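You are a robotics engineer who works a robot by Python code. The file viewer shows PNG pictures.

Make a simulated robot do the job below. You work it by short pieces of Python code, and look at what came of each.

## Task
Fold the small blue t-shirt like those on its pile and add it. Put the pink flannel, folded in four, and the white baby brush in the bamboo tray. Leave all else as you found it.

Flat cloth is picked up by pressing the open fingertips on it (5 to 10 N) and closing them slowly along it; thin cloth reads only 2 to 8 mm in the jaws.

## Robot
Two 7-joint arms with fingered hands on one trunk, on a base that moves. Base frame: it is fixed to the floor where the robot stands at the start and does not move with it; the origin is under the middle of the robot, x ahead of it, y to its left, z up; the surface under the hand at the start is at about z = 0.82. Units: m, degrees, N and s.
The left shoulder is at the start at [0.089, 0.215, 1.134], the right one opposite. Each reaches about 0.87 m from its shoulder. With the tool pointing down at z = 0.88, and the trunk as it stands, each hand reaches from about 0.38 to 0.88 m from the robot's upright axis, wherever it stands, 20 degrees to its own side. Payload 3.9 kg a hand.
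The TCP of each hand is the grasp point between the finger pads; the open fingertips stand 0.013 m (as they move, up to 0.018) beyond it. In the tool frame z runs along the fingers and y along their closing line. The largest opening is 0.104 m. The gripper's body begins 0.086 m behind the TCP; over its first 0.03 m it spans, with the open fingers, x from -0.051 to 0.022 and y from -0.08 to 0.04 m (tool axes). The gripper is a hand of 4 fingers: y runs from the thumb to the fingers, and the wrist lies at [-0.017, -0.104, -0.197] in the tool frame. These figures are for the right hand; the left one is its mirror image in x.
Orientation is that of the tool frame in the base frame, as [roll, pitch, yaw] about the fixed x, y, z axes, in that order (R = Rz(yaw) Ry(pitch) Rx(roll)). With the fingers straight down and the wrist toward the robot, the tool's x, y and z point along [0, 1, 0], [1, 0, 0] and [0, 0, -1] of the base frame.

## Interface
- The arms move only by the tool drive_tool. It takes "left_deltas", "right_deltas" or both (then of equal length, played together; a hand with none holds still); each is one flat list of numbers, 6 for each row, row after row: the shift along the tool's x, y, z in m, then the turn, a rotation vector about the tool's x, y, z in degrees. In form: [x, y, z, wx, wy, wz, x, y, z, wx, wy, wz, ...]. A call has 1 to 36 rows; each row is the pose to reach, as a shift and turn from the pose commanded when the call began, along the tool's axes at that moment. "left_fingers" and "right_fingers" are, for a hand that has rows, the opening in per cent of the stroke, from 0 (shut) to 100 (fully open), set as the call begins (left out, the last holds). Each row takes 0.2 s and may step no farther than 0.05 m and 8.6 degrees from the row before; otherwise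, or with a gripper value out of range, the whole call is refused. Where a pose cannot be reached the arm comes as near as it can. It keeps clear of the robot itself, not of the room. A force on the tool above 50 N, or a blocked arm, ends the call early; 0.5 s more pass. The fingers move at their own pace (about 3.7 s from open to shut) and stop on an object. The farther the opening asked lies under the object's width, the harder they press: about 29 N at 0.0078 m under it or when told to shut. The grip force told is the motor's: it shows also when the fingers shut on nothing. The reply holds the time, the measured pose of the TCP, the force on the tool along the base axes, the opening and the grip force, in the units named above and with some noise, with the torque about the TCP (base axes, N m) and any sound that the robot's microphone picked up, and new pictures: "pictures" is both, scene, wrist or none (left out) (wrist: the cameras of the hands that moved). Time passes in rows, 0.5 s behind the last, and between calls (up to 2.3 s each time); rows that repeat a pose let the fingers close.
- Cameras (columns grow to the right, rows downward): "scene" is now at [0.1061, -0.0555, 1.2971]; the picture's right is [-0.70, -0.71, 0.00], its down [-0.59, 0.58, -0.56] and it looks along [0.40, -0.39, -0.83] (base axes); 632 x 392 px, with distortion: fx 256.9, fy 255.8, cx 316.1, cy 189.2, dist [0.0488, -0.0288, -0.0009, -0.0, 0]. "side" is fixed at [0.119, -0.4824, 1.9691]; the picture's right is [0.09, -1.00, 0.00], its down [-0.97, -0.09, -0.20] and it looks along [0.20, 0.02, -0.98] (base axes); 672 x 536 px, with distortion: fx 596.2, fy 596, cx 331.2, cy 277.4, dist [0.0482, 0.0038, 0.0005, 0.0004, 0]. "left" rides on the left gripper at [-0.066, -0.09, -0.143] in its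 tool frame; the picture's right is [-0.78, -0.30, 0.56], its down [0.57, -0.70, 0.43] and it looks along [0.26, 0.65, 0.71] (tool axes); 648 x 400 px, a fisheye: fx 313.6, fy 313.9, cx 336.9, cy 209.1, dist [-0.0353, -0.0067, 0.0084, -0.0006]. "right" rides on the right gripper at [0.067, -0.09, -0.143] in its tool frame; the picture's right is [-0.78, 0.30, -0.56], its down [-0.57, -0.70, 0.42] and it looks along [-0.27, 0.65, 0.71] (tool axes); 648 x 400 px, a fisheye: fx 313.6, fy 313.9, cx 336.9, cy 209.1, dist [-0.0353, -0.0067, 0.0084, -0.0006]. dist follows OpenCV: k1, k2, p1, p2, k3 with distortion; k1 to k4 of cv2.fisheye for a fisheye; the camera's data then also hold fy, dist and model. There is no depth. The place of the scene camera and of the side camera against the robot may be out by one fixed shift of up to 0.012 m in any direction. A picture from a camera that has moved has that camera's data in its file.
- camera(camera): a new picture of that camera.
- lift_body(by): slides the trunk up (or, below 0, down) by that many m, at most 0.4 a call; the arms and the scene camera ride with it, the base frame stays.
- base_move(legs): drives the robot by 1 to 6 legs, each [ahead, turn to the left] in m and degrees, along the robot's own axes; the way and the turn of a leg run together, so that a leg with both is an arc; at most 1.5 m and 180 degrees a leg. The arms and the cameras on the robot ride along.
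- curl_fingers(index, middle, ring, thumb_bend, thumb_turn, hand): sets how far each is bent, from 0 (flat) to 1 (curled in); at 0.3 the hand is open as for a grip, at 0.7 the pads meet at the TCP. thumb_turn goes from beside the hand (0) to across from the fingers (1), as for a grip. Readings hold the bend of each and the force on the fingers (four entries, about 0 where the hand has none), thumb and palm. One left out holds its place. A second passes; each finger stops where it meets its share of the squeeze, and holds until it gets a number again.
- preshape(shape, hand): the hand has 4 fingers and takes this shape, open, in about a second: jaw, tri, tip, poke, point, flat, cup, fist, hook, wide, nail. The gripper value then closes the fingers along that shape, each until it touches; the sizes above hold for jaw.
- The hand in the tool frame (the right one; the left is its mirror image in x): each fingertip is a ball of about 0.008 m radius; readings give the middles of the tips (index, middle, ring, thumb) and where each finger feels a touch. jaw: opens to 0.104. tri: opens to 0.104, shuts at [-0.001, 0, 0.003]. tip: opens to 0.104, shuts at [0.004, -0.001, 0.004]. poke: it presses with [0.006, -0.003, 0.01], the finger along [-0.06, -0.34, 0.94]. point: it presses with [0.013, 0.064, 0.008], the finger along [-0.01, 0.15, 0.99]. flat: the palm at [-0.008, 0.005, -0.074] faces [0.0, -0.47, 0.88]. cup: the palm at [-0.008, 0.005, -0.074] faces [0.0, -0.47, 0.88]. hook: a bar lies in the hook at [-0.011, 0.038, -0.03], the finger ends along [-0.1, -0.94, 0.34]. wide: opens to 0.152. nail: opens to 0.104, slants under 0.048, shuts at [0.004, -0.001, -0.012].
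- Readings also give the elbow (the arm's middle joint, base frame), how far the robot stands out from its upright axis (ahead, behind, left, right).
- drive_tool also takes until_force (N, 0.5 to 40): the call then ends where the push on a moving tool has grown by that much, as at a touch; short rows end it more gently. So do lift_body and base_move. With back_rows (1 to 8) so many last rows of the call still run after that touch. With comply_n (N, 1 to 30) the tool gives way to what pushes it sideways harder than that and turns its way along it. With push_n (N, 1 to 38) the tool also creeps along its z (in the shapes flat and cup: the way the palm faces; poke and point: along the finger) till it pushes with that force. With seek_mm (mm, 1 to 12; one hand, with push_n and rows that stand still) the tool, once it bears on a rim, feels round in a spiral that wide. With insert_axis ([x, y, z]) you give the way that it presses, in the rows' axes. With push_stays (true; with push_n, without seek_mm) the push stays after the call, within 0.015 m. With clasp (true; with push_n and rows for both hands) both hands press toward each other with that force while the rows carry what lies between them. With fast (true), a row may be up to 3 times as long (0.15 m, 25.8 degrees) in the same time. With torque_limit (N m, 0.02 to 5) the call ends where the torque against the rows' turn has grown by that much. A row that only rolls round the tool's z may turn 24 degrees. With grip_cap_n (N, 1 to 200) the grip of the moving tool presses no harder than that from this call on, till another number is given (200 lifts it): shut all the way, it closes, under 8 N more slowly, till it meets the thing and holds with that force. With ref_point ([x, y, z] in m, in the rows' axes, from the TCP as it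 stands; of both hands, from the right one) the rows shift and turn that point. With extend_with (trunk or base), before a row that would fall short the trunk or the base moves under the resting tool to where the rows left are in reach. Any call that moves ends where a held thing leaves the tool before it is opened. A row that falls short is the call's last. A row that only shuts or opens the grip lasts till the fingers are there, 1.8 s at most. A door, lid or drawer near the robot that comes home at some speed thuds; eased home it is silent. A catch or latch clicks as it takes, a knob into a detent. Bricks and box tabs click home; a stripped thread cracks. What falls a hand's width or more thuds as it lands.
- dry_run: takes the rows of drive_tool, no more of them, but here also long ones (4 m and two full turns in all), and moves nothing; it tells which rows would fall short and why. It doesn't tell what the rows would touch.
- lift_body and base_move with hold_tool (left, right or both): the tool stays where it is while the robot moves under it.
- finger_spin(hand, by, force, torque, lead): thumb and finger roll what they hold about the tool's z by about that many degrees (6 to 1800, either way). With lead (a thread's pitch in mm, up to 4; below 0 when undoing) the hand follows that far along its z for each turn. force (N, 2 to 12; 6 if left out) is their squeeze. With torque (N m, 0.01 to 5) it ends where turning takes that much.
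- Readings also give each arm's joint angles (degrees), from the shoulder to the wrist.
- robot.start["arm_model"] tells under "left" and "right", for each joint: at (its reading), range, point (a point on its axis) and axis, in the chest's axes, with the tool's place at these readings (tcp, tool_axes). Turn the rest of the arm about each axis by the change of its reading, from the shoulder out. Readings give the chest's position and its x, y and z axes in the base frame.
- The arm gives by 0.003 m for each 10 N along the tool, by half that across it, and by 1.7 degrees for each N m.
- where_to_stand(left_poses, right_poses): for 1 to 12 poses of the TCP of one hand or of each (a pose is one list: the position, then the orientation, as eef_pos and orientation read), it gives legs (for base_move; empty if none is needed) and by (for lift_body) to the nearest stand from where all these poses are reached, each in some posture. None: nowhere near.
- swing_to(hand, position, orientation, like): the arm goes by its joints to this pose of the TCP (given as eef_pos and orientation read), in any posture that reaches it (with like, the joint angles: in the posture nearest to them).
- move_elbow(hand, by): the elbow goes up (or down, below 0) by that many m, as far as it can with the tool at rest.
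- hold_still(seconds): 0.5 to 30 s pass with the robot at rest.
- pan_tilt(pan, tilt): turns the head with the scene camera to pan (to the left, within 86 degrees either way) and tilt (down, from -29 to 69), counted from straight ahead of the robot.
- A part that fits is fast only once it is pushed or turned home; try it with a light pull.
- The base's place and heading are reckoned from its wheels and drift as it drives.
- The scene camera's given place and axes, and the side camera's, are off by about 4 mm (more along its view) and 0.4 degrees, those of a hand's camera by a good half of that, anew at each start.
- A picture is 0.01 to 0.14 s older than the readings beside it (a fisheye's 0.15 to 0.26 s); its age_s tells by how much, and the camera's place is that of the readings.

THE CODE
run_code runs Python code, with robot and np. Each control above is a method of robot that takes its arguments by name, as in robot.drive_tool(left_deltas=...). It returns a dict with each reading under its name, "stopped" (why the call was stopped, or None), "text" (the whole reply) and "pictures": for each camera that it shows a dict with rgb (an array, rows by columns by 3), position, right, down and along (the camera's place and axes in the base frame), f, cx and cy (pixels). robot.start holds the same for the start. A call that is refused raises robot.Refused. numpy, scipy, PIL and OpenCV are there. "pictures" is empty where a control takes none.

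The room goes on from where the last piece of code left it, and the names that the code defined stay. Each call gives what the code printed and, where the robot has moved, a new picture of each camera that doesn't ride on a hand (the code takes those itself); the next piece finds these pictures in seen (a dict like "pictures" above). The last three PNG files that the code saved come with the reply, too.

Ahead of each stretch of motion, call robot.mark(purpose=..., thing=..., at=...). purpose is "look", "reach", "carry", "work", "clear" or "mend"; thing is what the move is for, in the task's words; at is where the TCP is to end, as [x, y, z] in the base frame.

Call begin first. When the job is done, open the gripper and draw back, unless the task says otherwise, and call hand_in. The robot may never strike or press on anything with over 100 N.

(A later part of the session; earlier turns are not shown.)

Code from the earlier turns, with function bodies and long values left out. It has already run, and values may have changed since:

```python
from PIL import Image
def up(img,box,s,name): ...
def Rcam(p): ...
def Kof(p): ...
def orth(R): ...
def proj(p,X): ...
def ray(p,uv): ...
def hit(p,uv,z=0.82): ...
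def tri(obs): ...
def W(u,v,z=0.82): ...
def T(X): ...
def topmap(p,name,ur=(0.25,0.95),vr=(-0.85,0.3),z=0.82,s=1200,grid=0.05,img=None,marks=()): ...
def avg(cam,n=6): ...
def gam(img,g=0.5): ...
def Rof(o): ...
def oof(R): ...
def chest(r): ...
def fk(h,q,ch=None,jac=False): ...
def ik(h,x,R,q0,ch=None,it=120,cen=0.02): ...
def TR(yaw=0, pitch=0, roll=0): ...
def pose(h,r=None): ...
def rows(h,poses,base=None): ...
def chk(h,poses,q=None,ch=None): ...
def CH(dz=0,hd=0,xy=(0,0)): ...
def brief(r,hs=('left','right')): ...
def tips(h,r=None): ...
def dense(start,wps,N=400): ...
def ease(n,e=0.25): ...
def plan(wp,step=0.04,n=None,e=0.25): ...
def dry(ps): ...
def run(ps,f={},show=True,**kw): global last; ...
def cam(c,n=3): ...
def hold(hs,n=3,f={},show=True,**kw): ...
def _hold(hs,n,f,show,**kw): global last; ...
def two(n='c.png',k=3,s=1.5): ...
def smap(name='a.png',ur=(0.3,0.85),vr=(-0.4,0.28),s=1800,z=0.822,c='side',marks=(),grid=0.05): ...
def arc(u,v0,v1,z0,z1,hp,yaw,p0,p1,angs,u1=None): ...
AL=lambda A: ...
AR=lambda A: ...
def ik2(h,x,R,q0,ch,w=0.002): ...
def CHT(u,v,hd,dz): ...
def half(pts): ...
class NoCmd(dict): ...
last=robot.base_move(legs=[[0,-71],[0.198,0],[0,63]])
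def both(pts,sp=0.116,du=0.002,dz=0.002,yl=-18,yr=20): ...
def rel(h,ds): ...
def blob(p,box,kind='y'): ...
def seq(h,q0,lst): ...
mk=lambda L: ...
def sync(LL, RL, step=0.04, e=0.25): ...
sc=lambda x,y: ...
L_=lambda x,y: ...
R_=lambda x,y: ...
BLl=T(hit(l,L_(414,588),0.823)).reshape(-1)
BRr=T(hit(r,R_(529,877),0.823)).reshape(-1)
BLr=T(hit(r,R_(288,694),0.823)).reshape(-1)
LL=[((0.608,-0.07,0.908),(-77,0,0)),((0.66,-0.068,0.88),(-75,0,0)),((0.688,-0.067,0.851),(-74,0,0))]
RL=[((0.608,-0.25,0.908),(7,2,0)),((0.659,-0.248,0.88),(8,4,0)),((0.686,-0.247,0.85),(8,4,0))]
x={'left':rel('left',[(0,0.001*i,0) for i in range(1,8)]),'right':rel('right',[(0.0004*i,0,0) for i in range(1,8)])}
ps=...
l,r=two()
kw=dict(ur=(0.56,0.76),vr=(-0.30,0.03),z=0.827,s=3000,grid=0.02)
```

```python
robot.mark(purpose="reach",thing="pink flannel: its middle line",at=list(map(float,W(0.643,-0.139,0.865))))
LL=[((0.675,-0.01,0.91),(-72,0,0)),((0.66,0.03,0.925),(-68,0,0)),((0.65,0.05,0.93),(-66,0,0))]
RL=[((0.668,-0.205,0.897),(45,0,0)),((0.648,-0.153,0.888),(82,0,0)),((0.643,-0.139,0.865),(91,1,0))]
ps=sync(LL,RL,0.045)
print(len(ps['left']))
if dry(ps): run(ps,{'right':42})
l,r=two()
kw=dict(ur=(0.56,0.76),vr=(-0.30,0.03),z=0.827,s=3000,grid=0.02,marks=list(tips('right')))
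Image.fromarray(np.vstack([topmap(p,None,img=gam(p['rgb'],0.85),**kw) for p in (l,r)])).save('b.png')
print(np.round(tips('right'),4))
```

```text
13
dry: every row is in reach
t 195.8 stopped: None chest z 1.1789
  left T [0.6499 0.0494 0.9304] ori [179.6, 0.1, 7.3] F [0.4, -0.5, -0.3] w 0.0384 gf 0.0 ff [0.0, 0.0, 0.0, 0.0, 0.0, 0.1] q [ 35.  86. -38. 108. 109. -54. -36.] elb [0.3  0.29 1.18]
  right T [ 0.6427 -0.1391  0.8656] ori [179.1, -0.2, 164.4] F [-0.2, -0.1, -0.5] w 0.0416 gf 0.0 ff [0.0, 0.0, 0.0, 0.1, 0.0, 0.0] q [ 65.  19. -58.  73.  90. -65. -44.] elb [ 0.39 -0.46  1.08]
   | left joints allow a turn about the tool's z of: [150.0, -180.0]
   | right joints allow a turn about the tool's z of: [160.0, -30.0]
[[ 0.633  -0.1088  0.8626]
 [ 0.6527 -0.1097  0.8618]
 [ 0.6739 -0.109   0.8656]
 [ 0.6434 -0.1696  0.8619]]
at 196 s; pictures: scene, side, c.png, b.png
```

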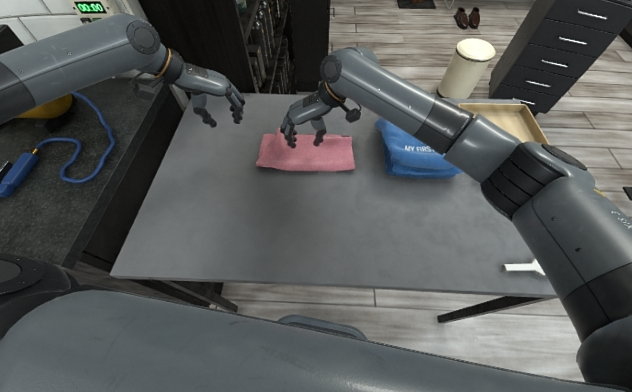

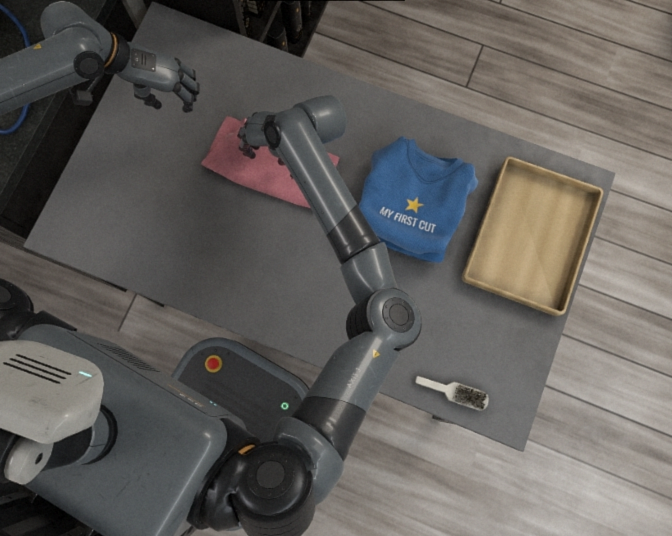

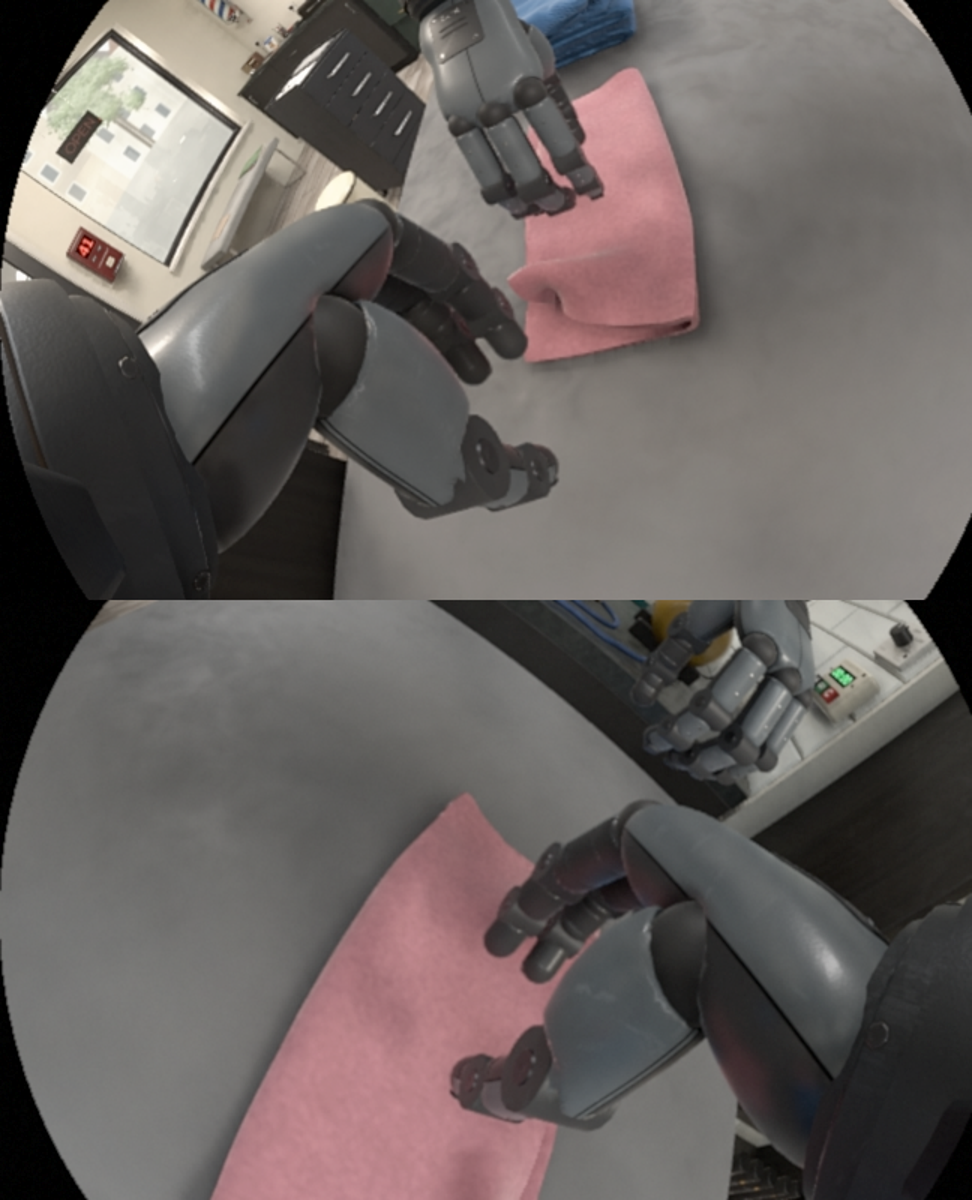

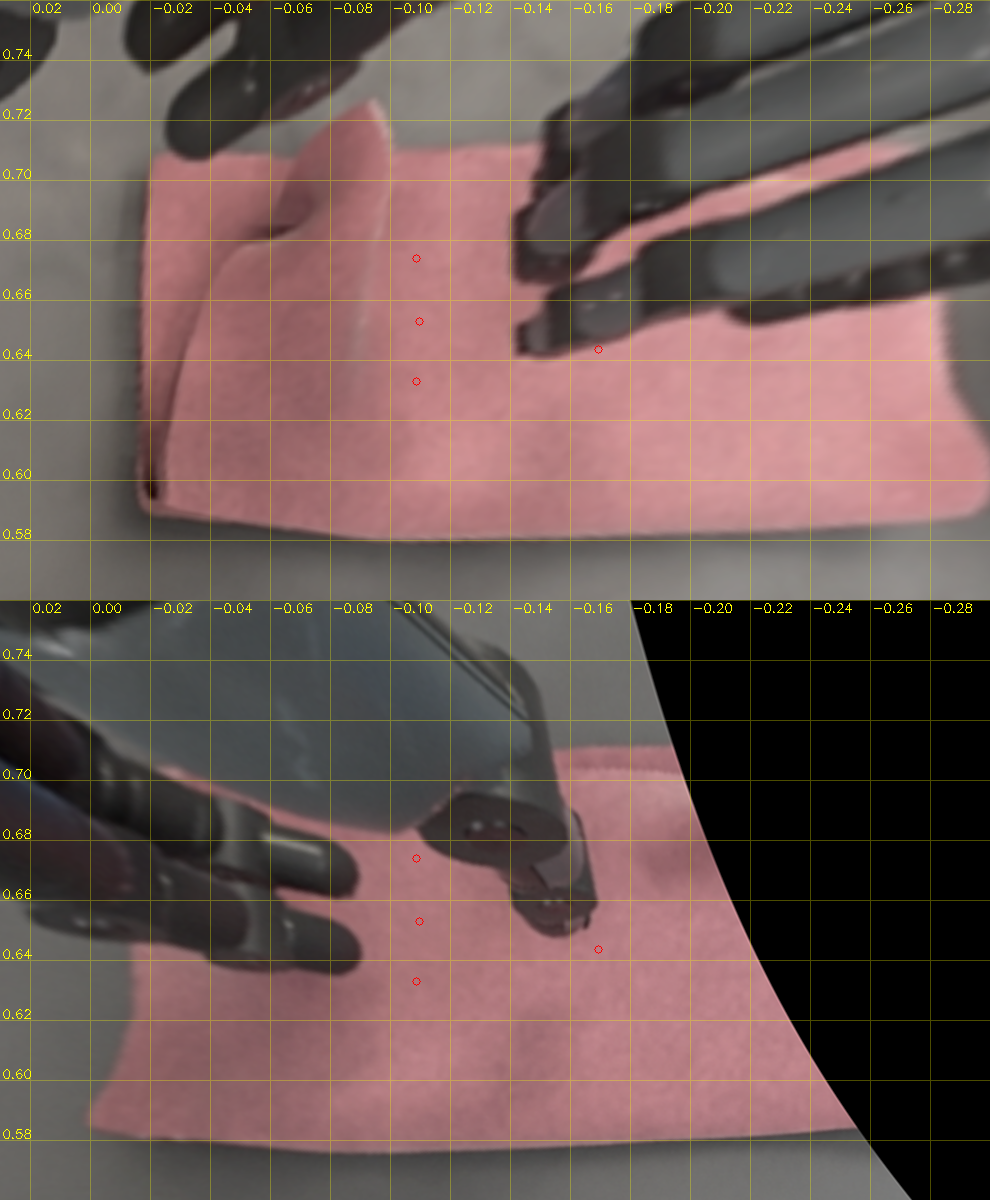

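```python
ps=plan({'right':mk([((0.644,-0.14,0.837),(91,1,0))])},step=0.011)
run(ps,until_force=5,show=False)
hold(('right',),5,push_n=8)
hold(('right',),9,{'right':0},push_n=8)
print(np.round(tips('right'),4),last['right_fingertips'])
l,r=two()
pc_=avg('scene',5);up(gam(pc_['rgb'],0.8),(240,100,380,190),8,'b.png')
ps_=smap('a.png',(0.52,0.8),(-0.33,0.05),2800,0.826)
```

```text
t 198.7 stopped: None chest z 1.1799
  right T [ 0.6439 -0.1394  0.8367] ori [179.1, 0.0, 164.3] F [-0.6, 0.0, 7.8] w 0.043 gf 0.1 ff [0.0, 0.0, 0.0, 0.0, 0.0, 0.0] q [ 64.  17. -60.  69.  90. -62. -48.] elb [ 0.38 -0.46  1.07]
   | left_mean force: [0.32, -0.65, -0.27]
   | right_mean force: [-0.61, 0.07, 6.23]
   | right joints allow a turn about the tool's z of: [150.0, -30.0]
t 202.7 stopped: None chest z 1.1799
  right T [ 0.6437 -0.1387  0.8375] ori [179.1, 0.0, 164.3] F [-0.9, 0.0, 7.5] w 0.0 gf 28.8 ff [0.0, 0.1, 0.0, 0.1, 0.0, 0.0] q [ 64.  17. -60.  69.  90. -62. -47.] elb [ 0.38 -0.46  1.07]
   | left_mean force: [0.33, -0.65, -0.28]
   | right_mean force: [-0.78, 0.29, 7.82]
   | right joints allow a turn about the tool's z of: [150.0, -30.0]
[[ 0.637  -0.1369  0.8335]
 [ 0.6548 -0.1335  0.8337]
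 [ 0.6723 -0.1382  0.8364]
 [ 0.6449 -0.1545  0.8346]] [[0.0067, 0.0018, 0.004], [-0.0112, 0.0049, 0.0039], [-0.0286, 0.0, 0.0011], [-0.0009, -0.0159, 0.0027]]
at 203 s; pictures: scene, side, c.png, b.png, a.png
```

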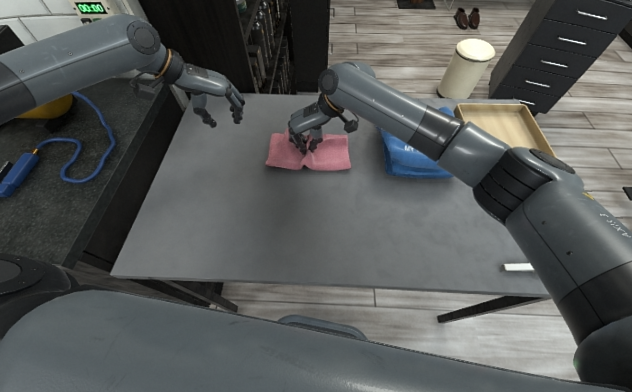

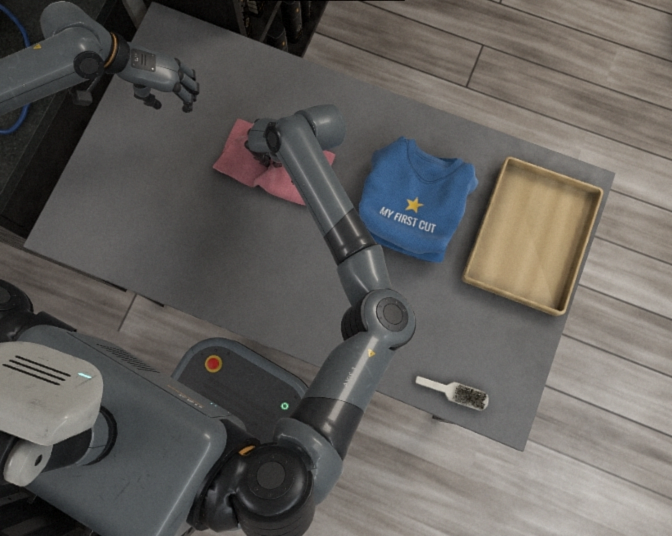

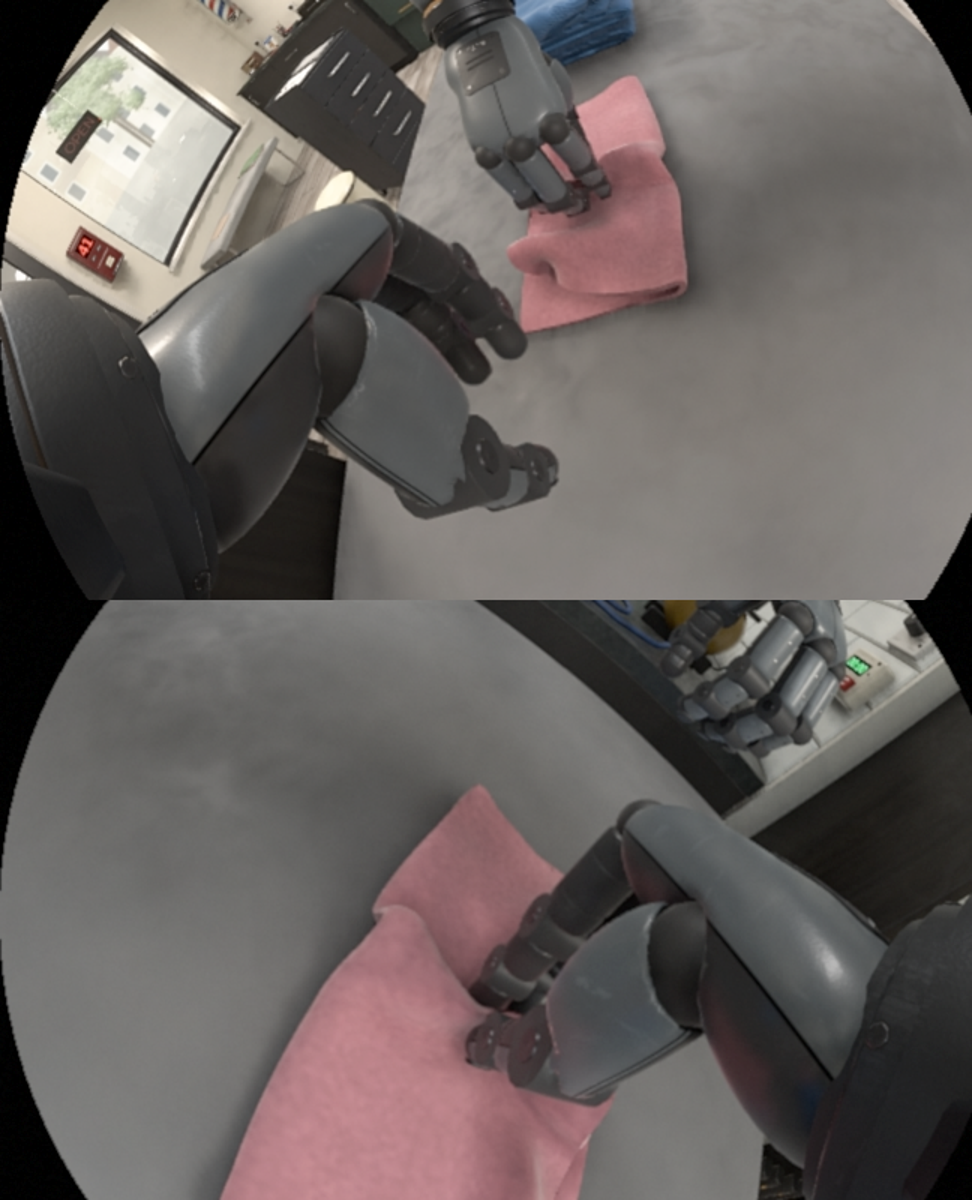

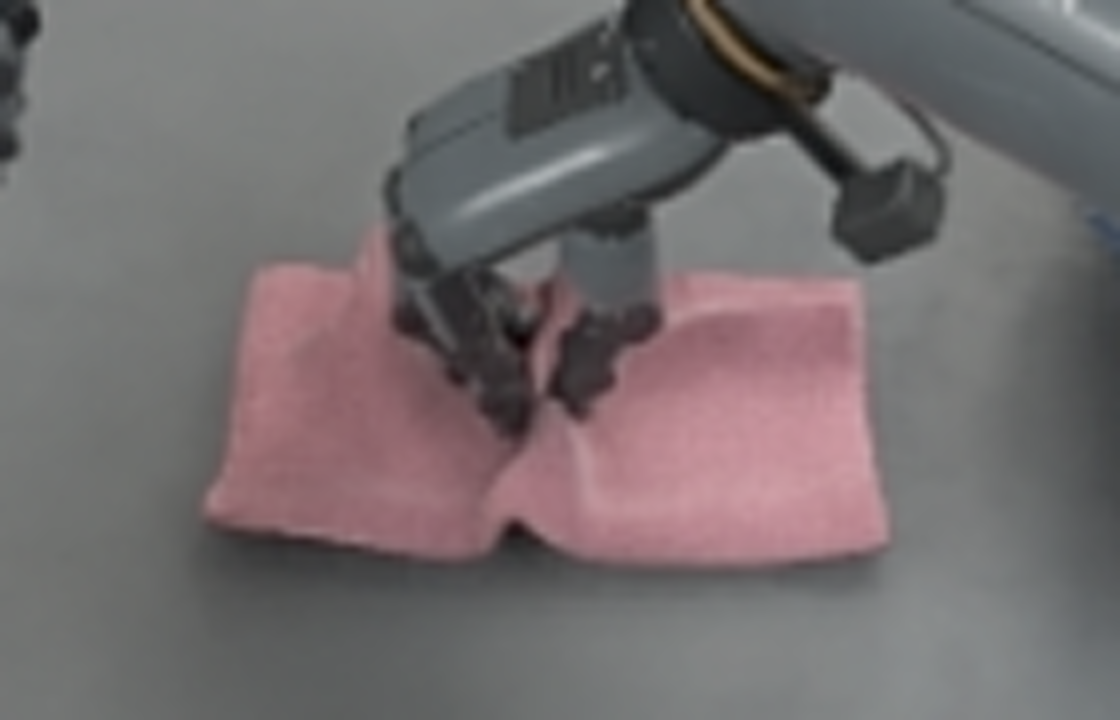

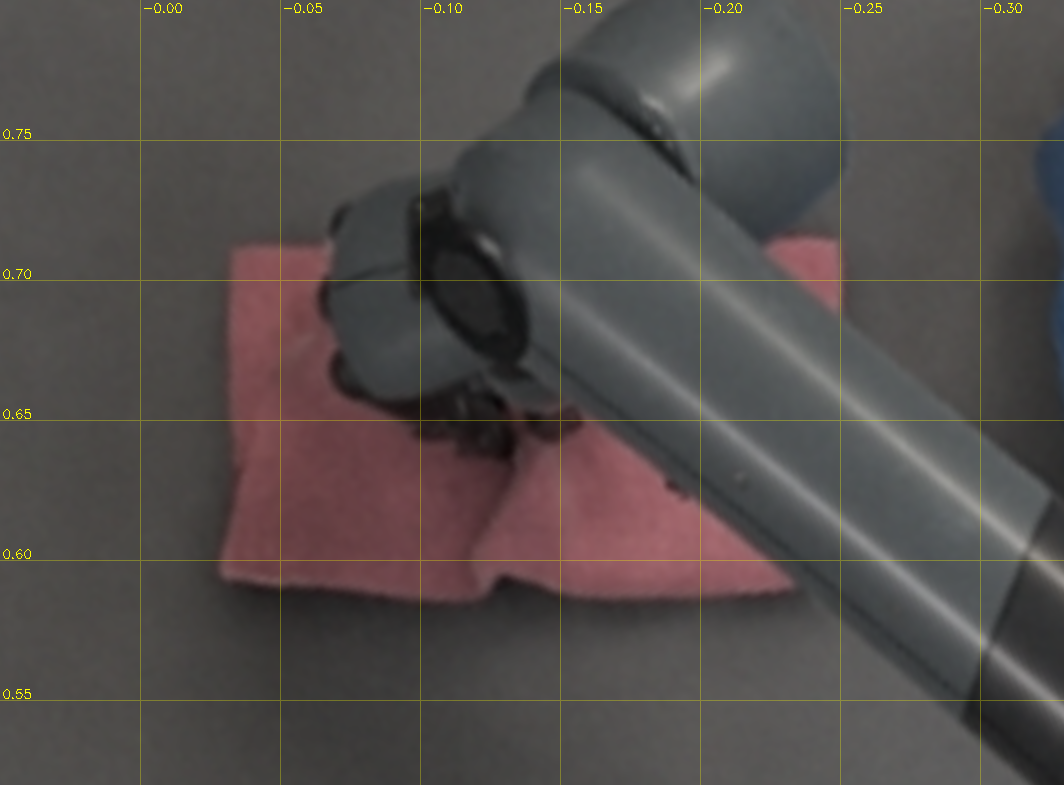

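```python
robot.mark(purpose="work",thing="pink flannel: fold it a second time by lifting its middle line",at=list(map(float,W(0.645,-0.155,1.0))))
ps=plan({'right':mk([((0.644,-0.14,0.90),(91,0,0)),((0.644,-0.143,0.96),(88,0,0)),((0.645,-0.155,1.0),(80,0,0))])},step=0.022)
print(len(ps['right']))
if dry(ps): run(ps)
l,r=two()
pc_=avg('scene',5);up(gam(pc_['rgb'],0.8),(240,70,380,190),8,'b.png')
```

```text
10
dry: every row is in reach
t 205.0 stopped: None chest z 1.1793
  right T [ 0.6453 -0.1566  0.9952] ori [179.7, -0.1, 153.3] F [-0.1, 0.0, -0.2] w 0.0 gf 29.5 ff [0.0, 0.0, 0.1, 0.0, 0.0, 0.0] q [ 72.  29. -54.  87.  89. -69. -23.] elb [ 0.39 -0.5   1.13]
   | right joints allow a turn about the tool's z of: [180.0, -60.0]
at 206 s; pictures: scene, side, c.png, b.png
```

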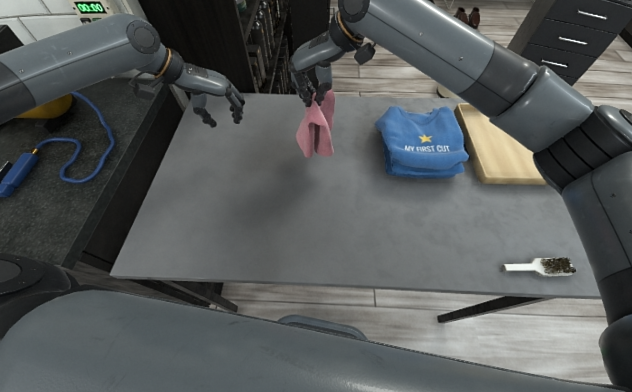

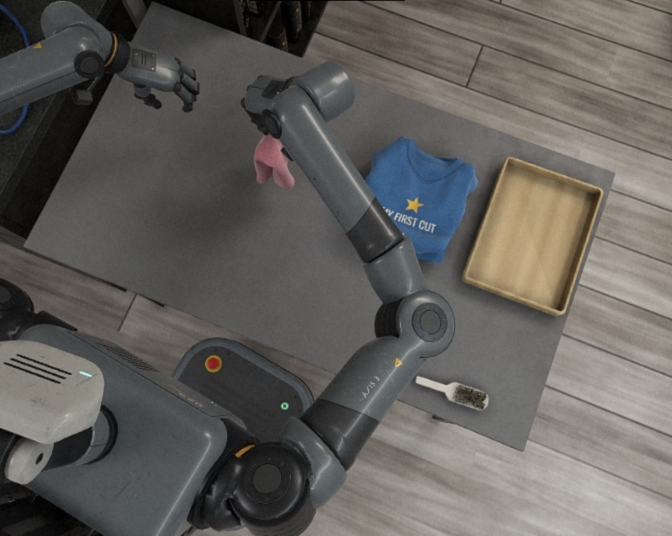

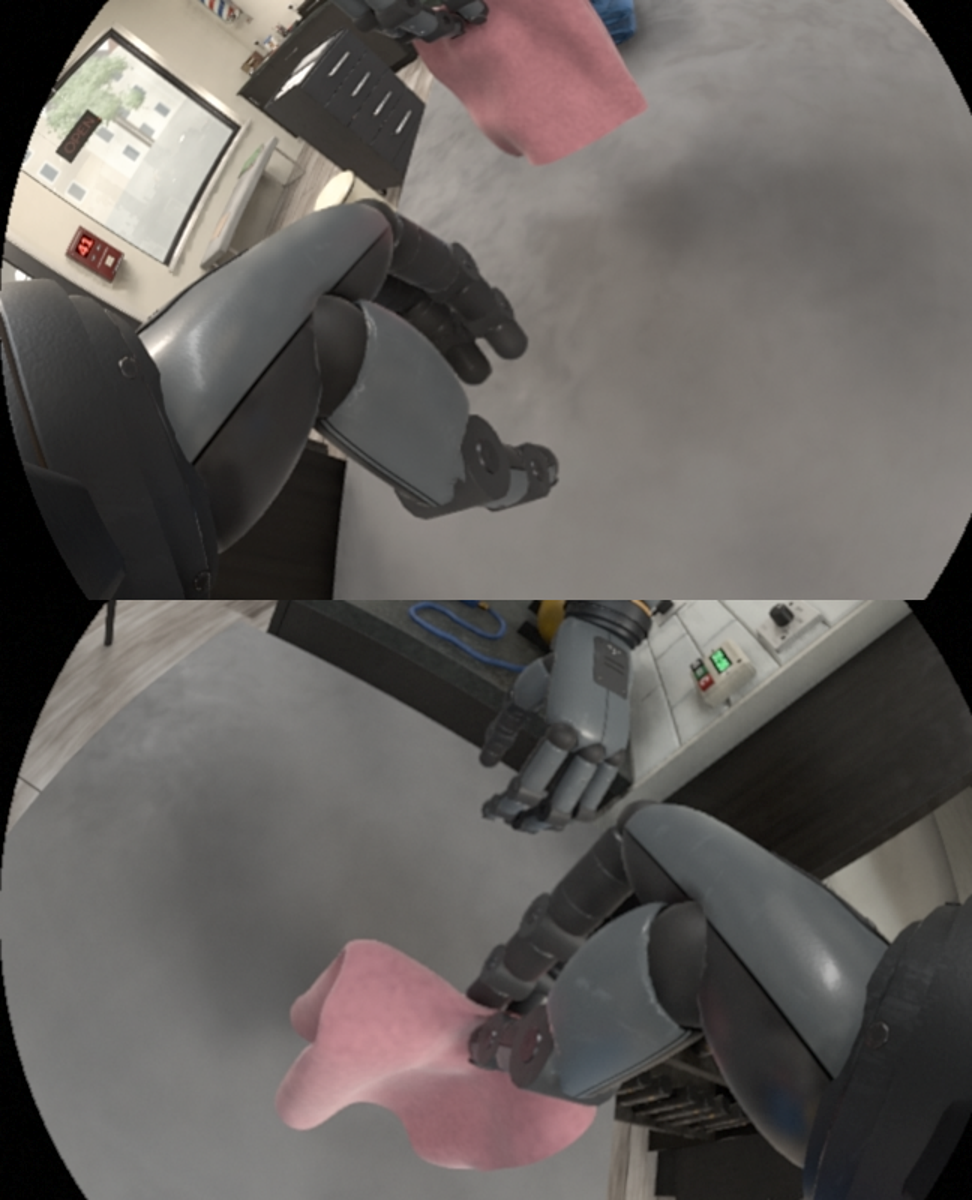

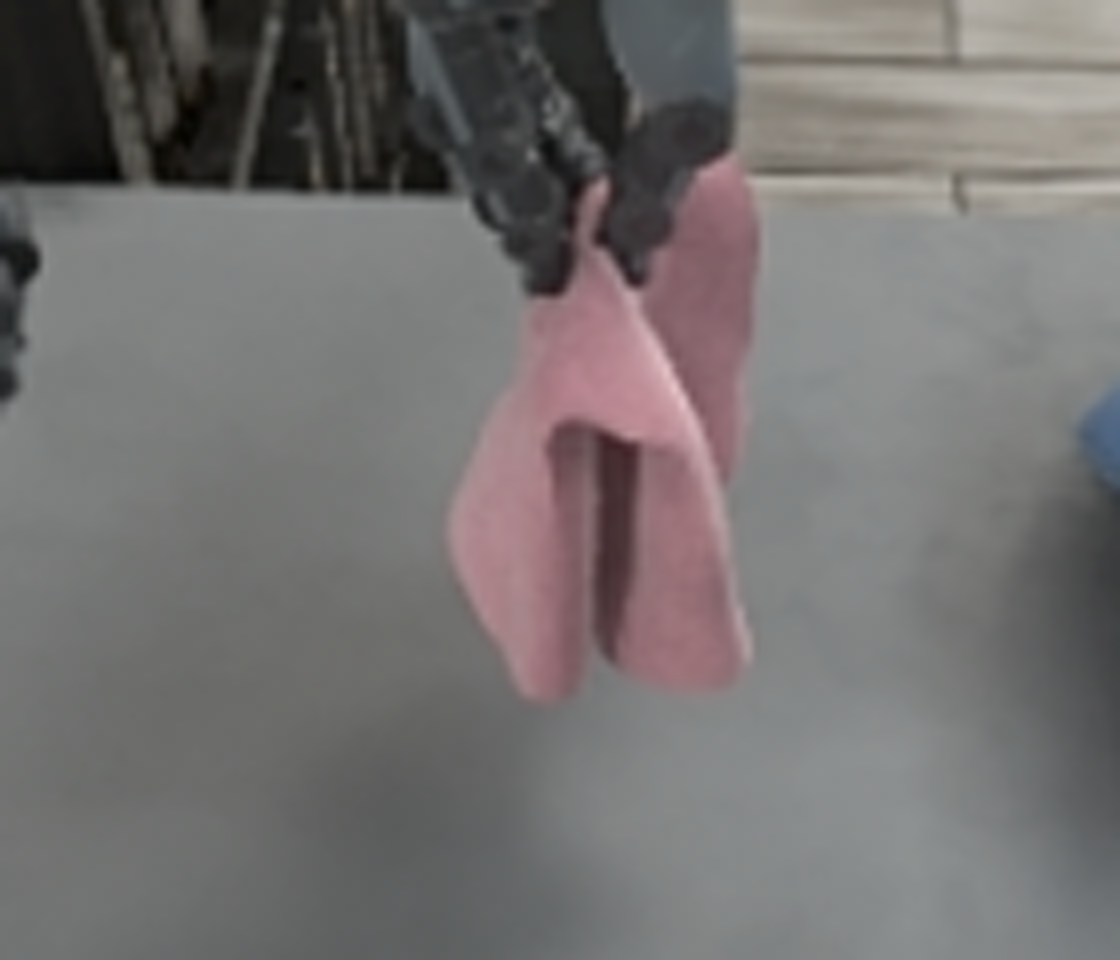

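```python
robot.mark(purpose="carry",thing="pink flannel into the bamboo tray",at=list(map(float,W(0.785,-0.673,0.985))))
ps=plan({'right':mk([((0.655,-0.24,1.055),(65,0,0)),((0.68,-0.38,1.078),(42,5,0)),((0.725,-0.54,1.068),(20,12,0)),((0.77,-0.65,1.025),(4,20,0)),((0.785,-0.673,0.985),(0,25,0))])},step=0.04,e=0.3)
print(len(ps['right']))
lay=mk([((0.77,-0.673,0.945),(0,28,0)),((0.72,-0.673,0.895),(0,30,0)),((0.685,-0.673,0.848),(0,32,0))])
if dry({'right':ps['right']+lay}): run(ps)
r=cam('right',4);Image.fromarray(gam(r['rgb'],0.8)).resize((1296,800),Image.BICUBIC).save('c.png')
pc_=avg('scene',5);up(gam(pc_['rgb'],0.8),(440,50,600,200),6,'b.png')
ps_=avg('side',5);up(gam(ps_['rgb'],0.8),(440,130,640,330),5,'a.png')
```

```text
20
dry: every row is in reach
t 211.5 stopped: None chest z 1.1795
  right T [ 0.7854 -0.6732  0.9873] ori [155.1, 0.2, 73.2] F [-0.6, 0.6, 0.6] w 0.0 gf 29.3 ff [0.0, 0.1, 0.0, 0.0, 0.1, 0.0] q [ 45.  61. -39.  76.  57. -30.  18.] elb [ 0.26 -0.65  1.11]
   | right joints allow a turn about the tool's z of: [120.0, -10.0]
at 212 s; pictures: scene, side, c.png, b.png, a.png
```

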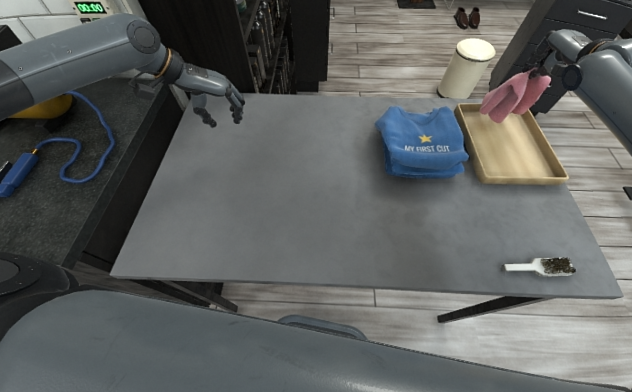

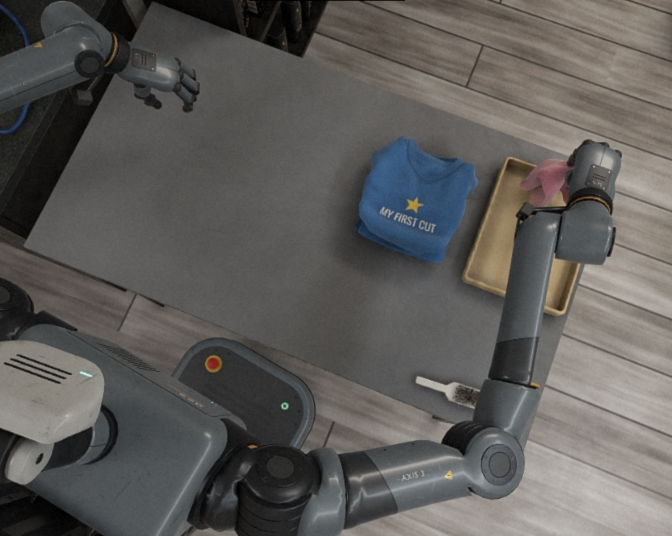

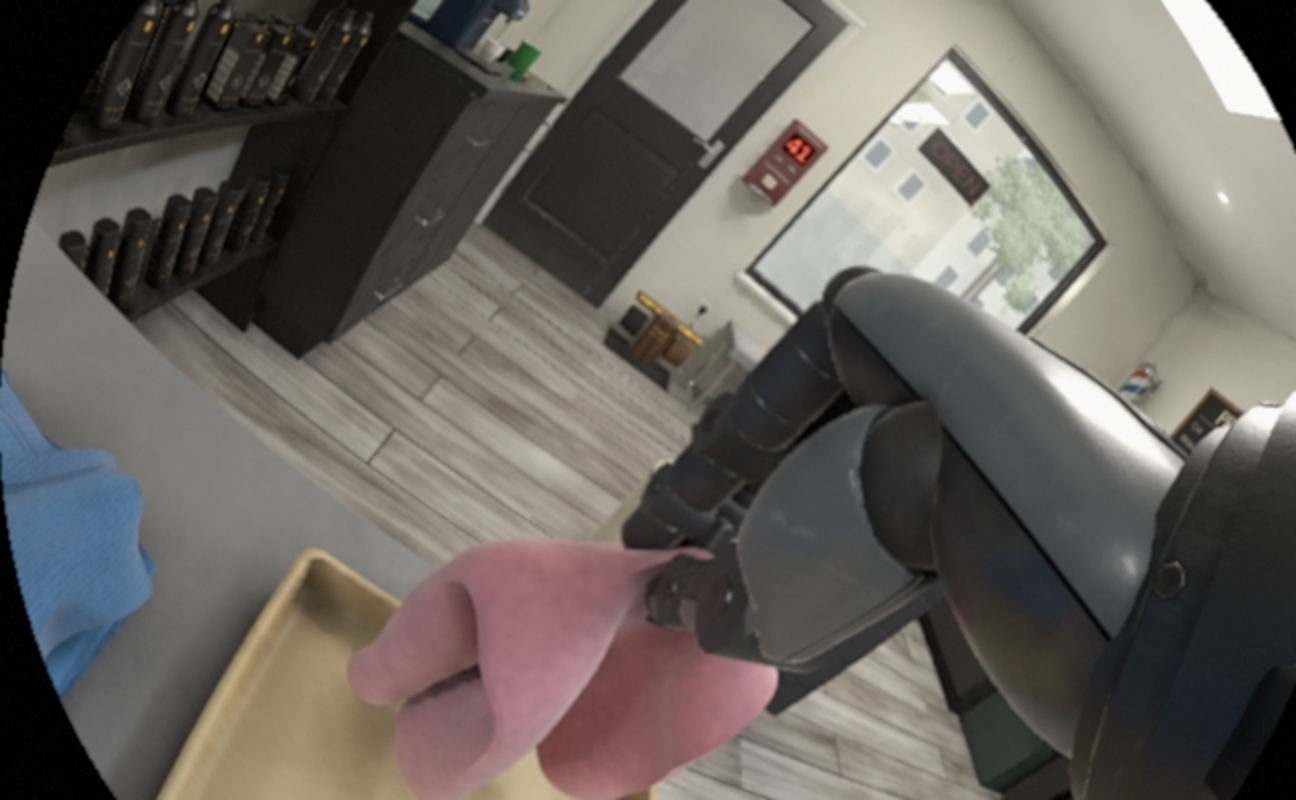

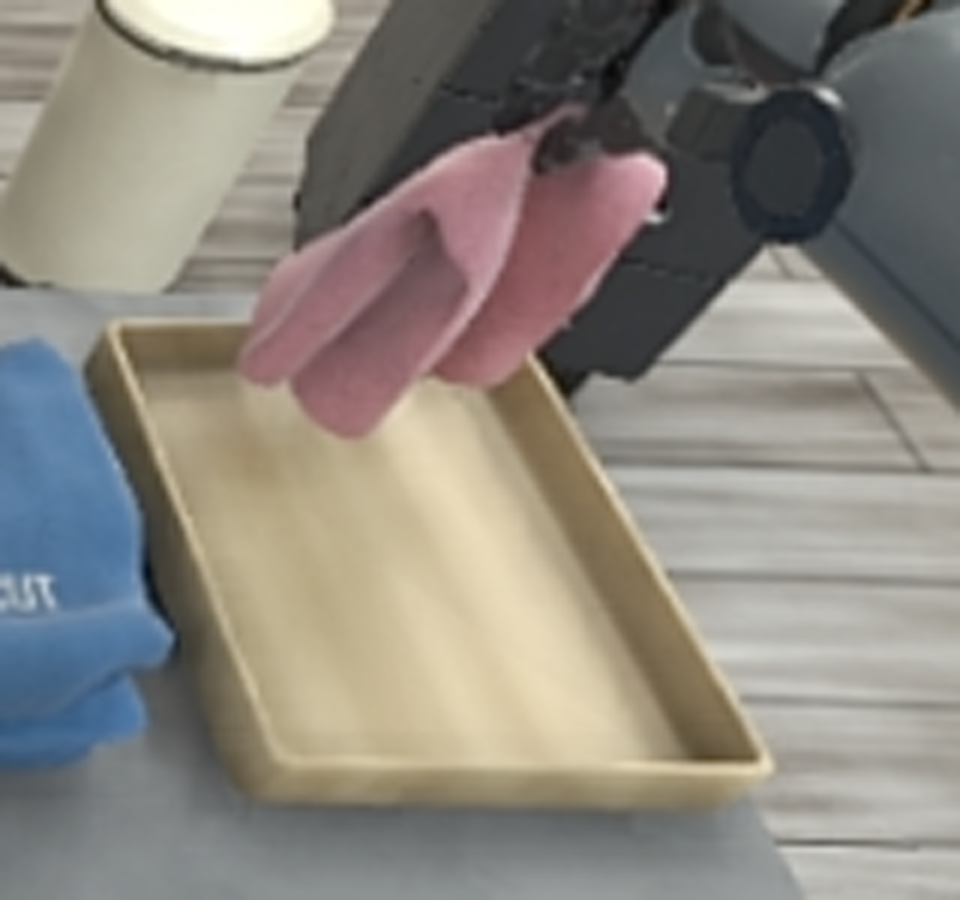

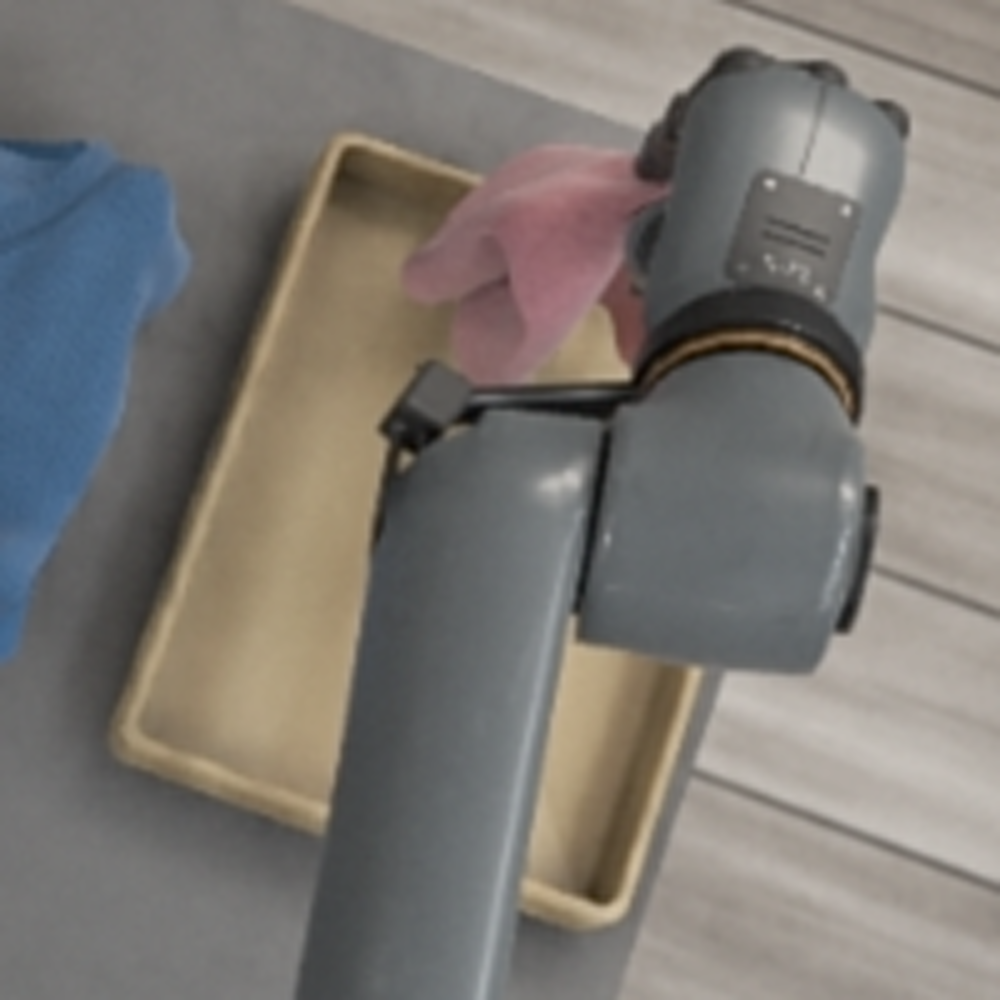

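```python
sc=lambda x,y:(440+x/6,50+y/6); sd=lambda x,y:(440+x/5,130+y/5); rc=lambda x,y:(x/2,y/2)
for nm,obs in [('P1',[(pc_,sc(258,380)),(ps_,sd(412,285)),(r,rc(365,695))]),('P2',[(pc_,sc(345,437)),(ps_,sd(485,385)),(r,rc(440,805))]),('P3',[(pc_,sc(480,385)),(r,rc(600,797))]),('P4',[(pc_,sc(662,175)),(r,rc(775,685))]),('arch',[(pc_,sc(425,210)),(ps_,sd(500,238)),(r,rc(460,582))]),('kink',[(pc_,sc(468,290)),(ps_,sd(525,335)),(r,rc(492,745))])]:
    X,e=tri(obs);print(nm,T(X).round(3),e)
l=cam('left',4);Image.fromarray(gam(l['rgb'],0.8)).resize((1296,800),Image.BICUBIC).save('c.png')
```

```text
P1 [ 0.766 -0.623  0.866] [0.0011, 0.006, 0.0058]
P2 [ 0.743 -0.664  0.855] [0.0019, 0.0061, 0.0079]
P3 [ 0.777 -0.737  0.856] [0.0034, 0.0034]
P4 [ 0.764 -0.724  0.976] [0.0013, 0.0013]
arch [ 0.747 -0.625  0.97 ] [0.0014, 0.0027, 0.0021]
kink [ 0.724 -0.649  0.95 ] [0.001, 0.0038, 0.0048]
at 212 s; pictures: c.png
```

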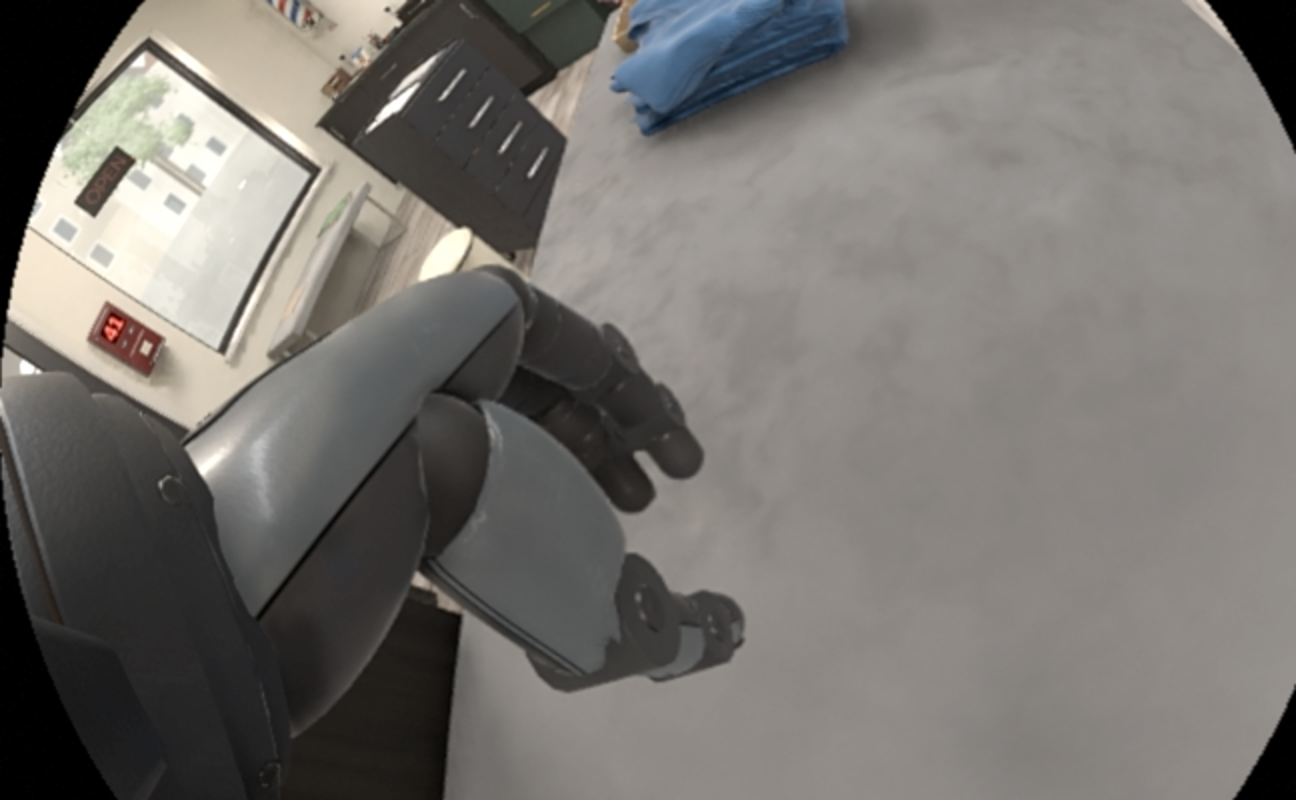

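```python
ch=chest(last)
RL=[((0.73,-0.675,0.99),(0,12,0)),((0.68,-0.675,0.975),(0,0,0)),((0.70,-0.675,0.94),(0,-5,0)),((0.74,-0.675,0.895),(0,-12,0)),((0.775,-0.675,0.85),(0,-18,0))]
seq('right',np.array(last['right_joint angles']),RL)
ps=plan({'right':mk(RL)},step=0.02);print(len(ps['right']));dry(ps)
```

```text
right (0.73, -0.675, 0.99) (0, 12, 0) [ 45.  69. -39.  84.  67. -46.  16.] err 0.0000 0.0 elb [ 0.24 -0.67  1.13]
right (0.68, -0.675, 0.975) (0, 0, 0) [ 45.  73. -39.  88.  73. -57.  15.] err 0.0000 0.0 elb [ 0.22 -0.68  1.15]
right (0.7, -0.675, 0.94) (0, -5, 0) [ 50.  65. -44.  76.  72. -60.  11.] err 0.0000 0.0 elb [ 0.26 -0.66  1.13]
right (0.74, -0.675, 0.895) (0, -12, 0) [ 63.  47. -50.  44.  74. -63.  -2.] err 0.0001 0.0 elb [ 0.34 -0.59  1.13]
right (0.775, -0.675, 0.85) (0, -18, 0) [ 72.  35. -70.  21.  90. -57. -10.] err 0.0289 3.8 elb [ 0.38 -0.53  1.14]
19
dry: right hand would fall short: row 16, 17, 18, 19 (row 16: the arm is stretched; short by 0.013 m and 1.0 degrees; no clear posture reaches the last pose from here; it does with the base 0.1 m ahead and 0.0 to the left; with extend_with the robot looks for a place from which the rows are in reach)
at 212 s; pictures: scene, side
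```

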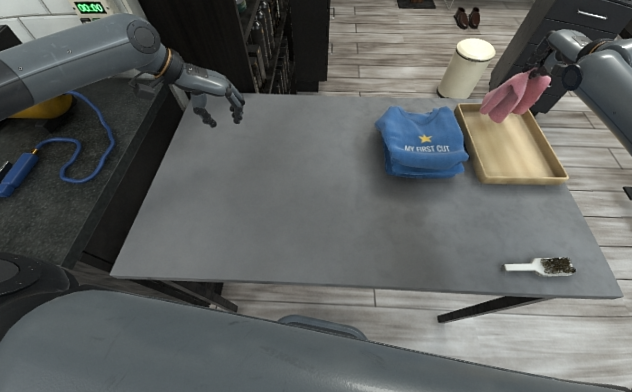

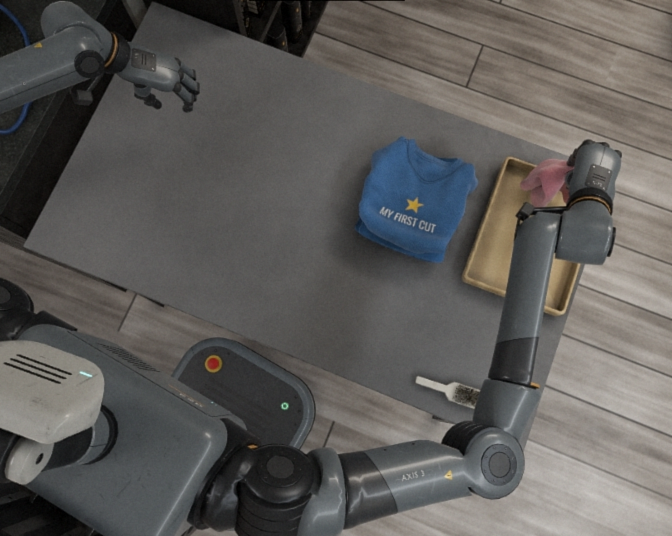

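```python
RL=[((0.72,-0.674,0.99),(0,12,0)),((0.668,-0.674,0.978),(0,0,0)),((0.684,-0.674,0.945),(0,-6,0)),((0.722,-0.674,0.903),(0,-10,0)),((0.752,-0.674,0.868),(0,-9,0))]
ps=plan({'right':mk(RL)},step=0.018);print(len(ps['right']))
robot.mark(purpose="carry",thing="pink flannel: lay it in the bamboo tray",at=list(map(float,W(0.757,-0.674,0.85))))
if dry({'right':ps['right']+mk([((0.758,-0.674,0.848),(0,-8,0))])}): run(ps)
def look3():
    global r,pc_,ps_
    r=cam('right',4);Image.fromarray(gam(r['rgb'],0.8)).resize((1296,800),Image.BICUBIC).save('c.png')
    pc_=avg('scene',5);up(gam(pc_['rgb'],0.8),(440,70,600,200),7,'b.png')
    ps_=avg('side',5);topmap(ps_,'a.png',ur=(0.53,0.86),vr=(-0.81,-0.52),z=0.835,s=3000,img=gam(ps_['rgb'],0.8))
look3()
```

```text
20
dry: every row is in reach
t 216.6 stopped: None chest z 1.1781
  right T [ 0.7513 -0.6737  0.8676] ori [-171.0, -0.1, 73.1] F [-0.3, -0.3, 0.3] w 0.0 gf 29.2 ff [0.0, 0.0, 0.1, 0.0, 0.1, 0.0] q [ 62.  44. -50.  41.  74. -57.  -4.] elb [ 0.35 -0.58  1.12]
   | right joints allow a turn about the tool's z of: [60.0, 0.0]
at 217 s; pictures: scene, side, c.png, b.png, a.png
```

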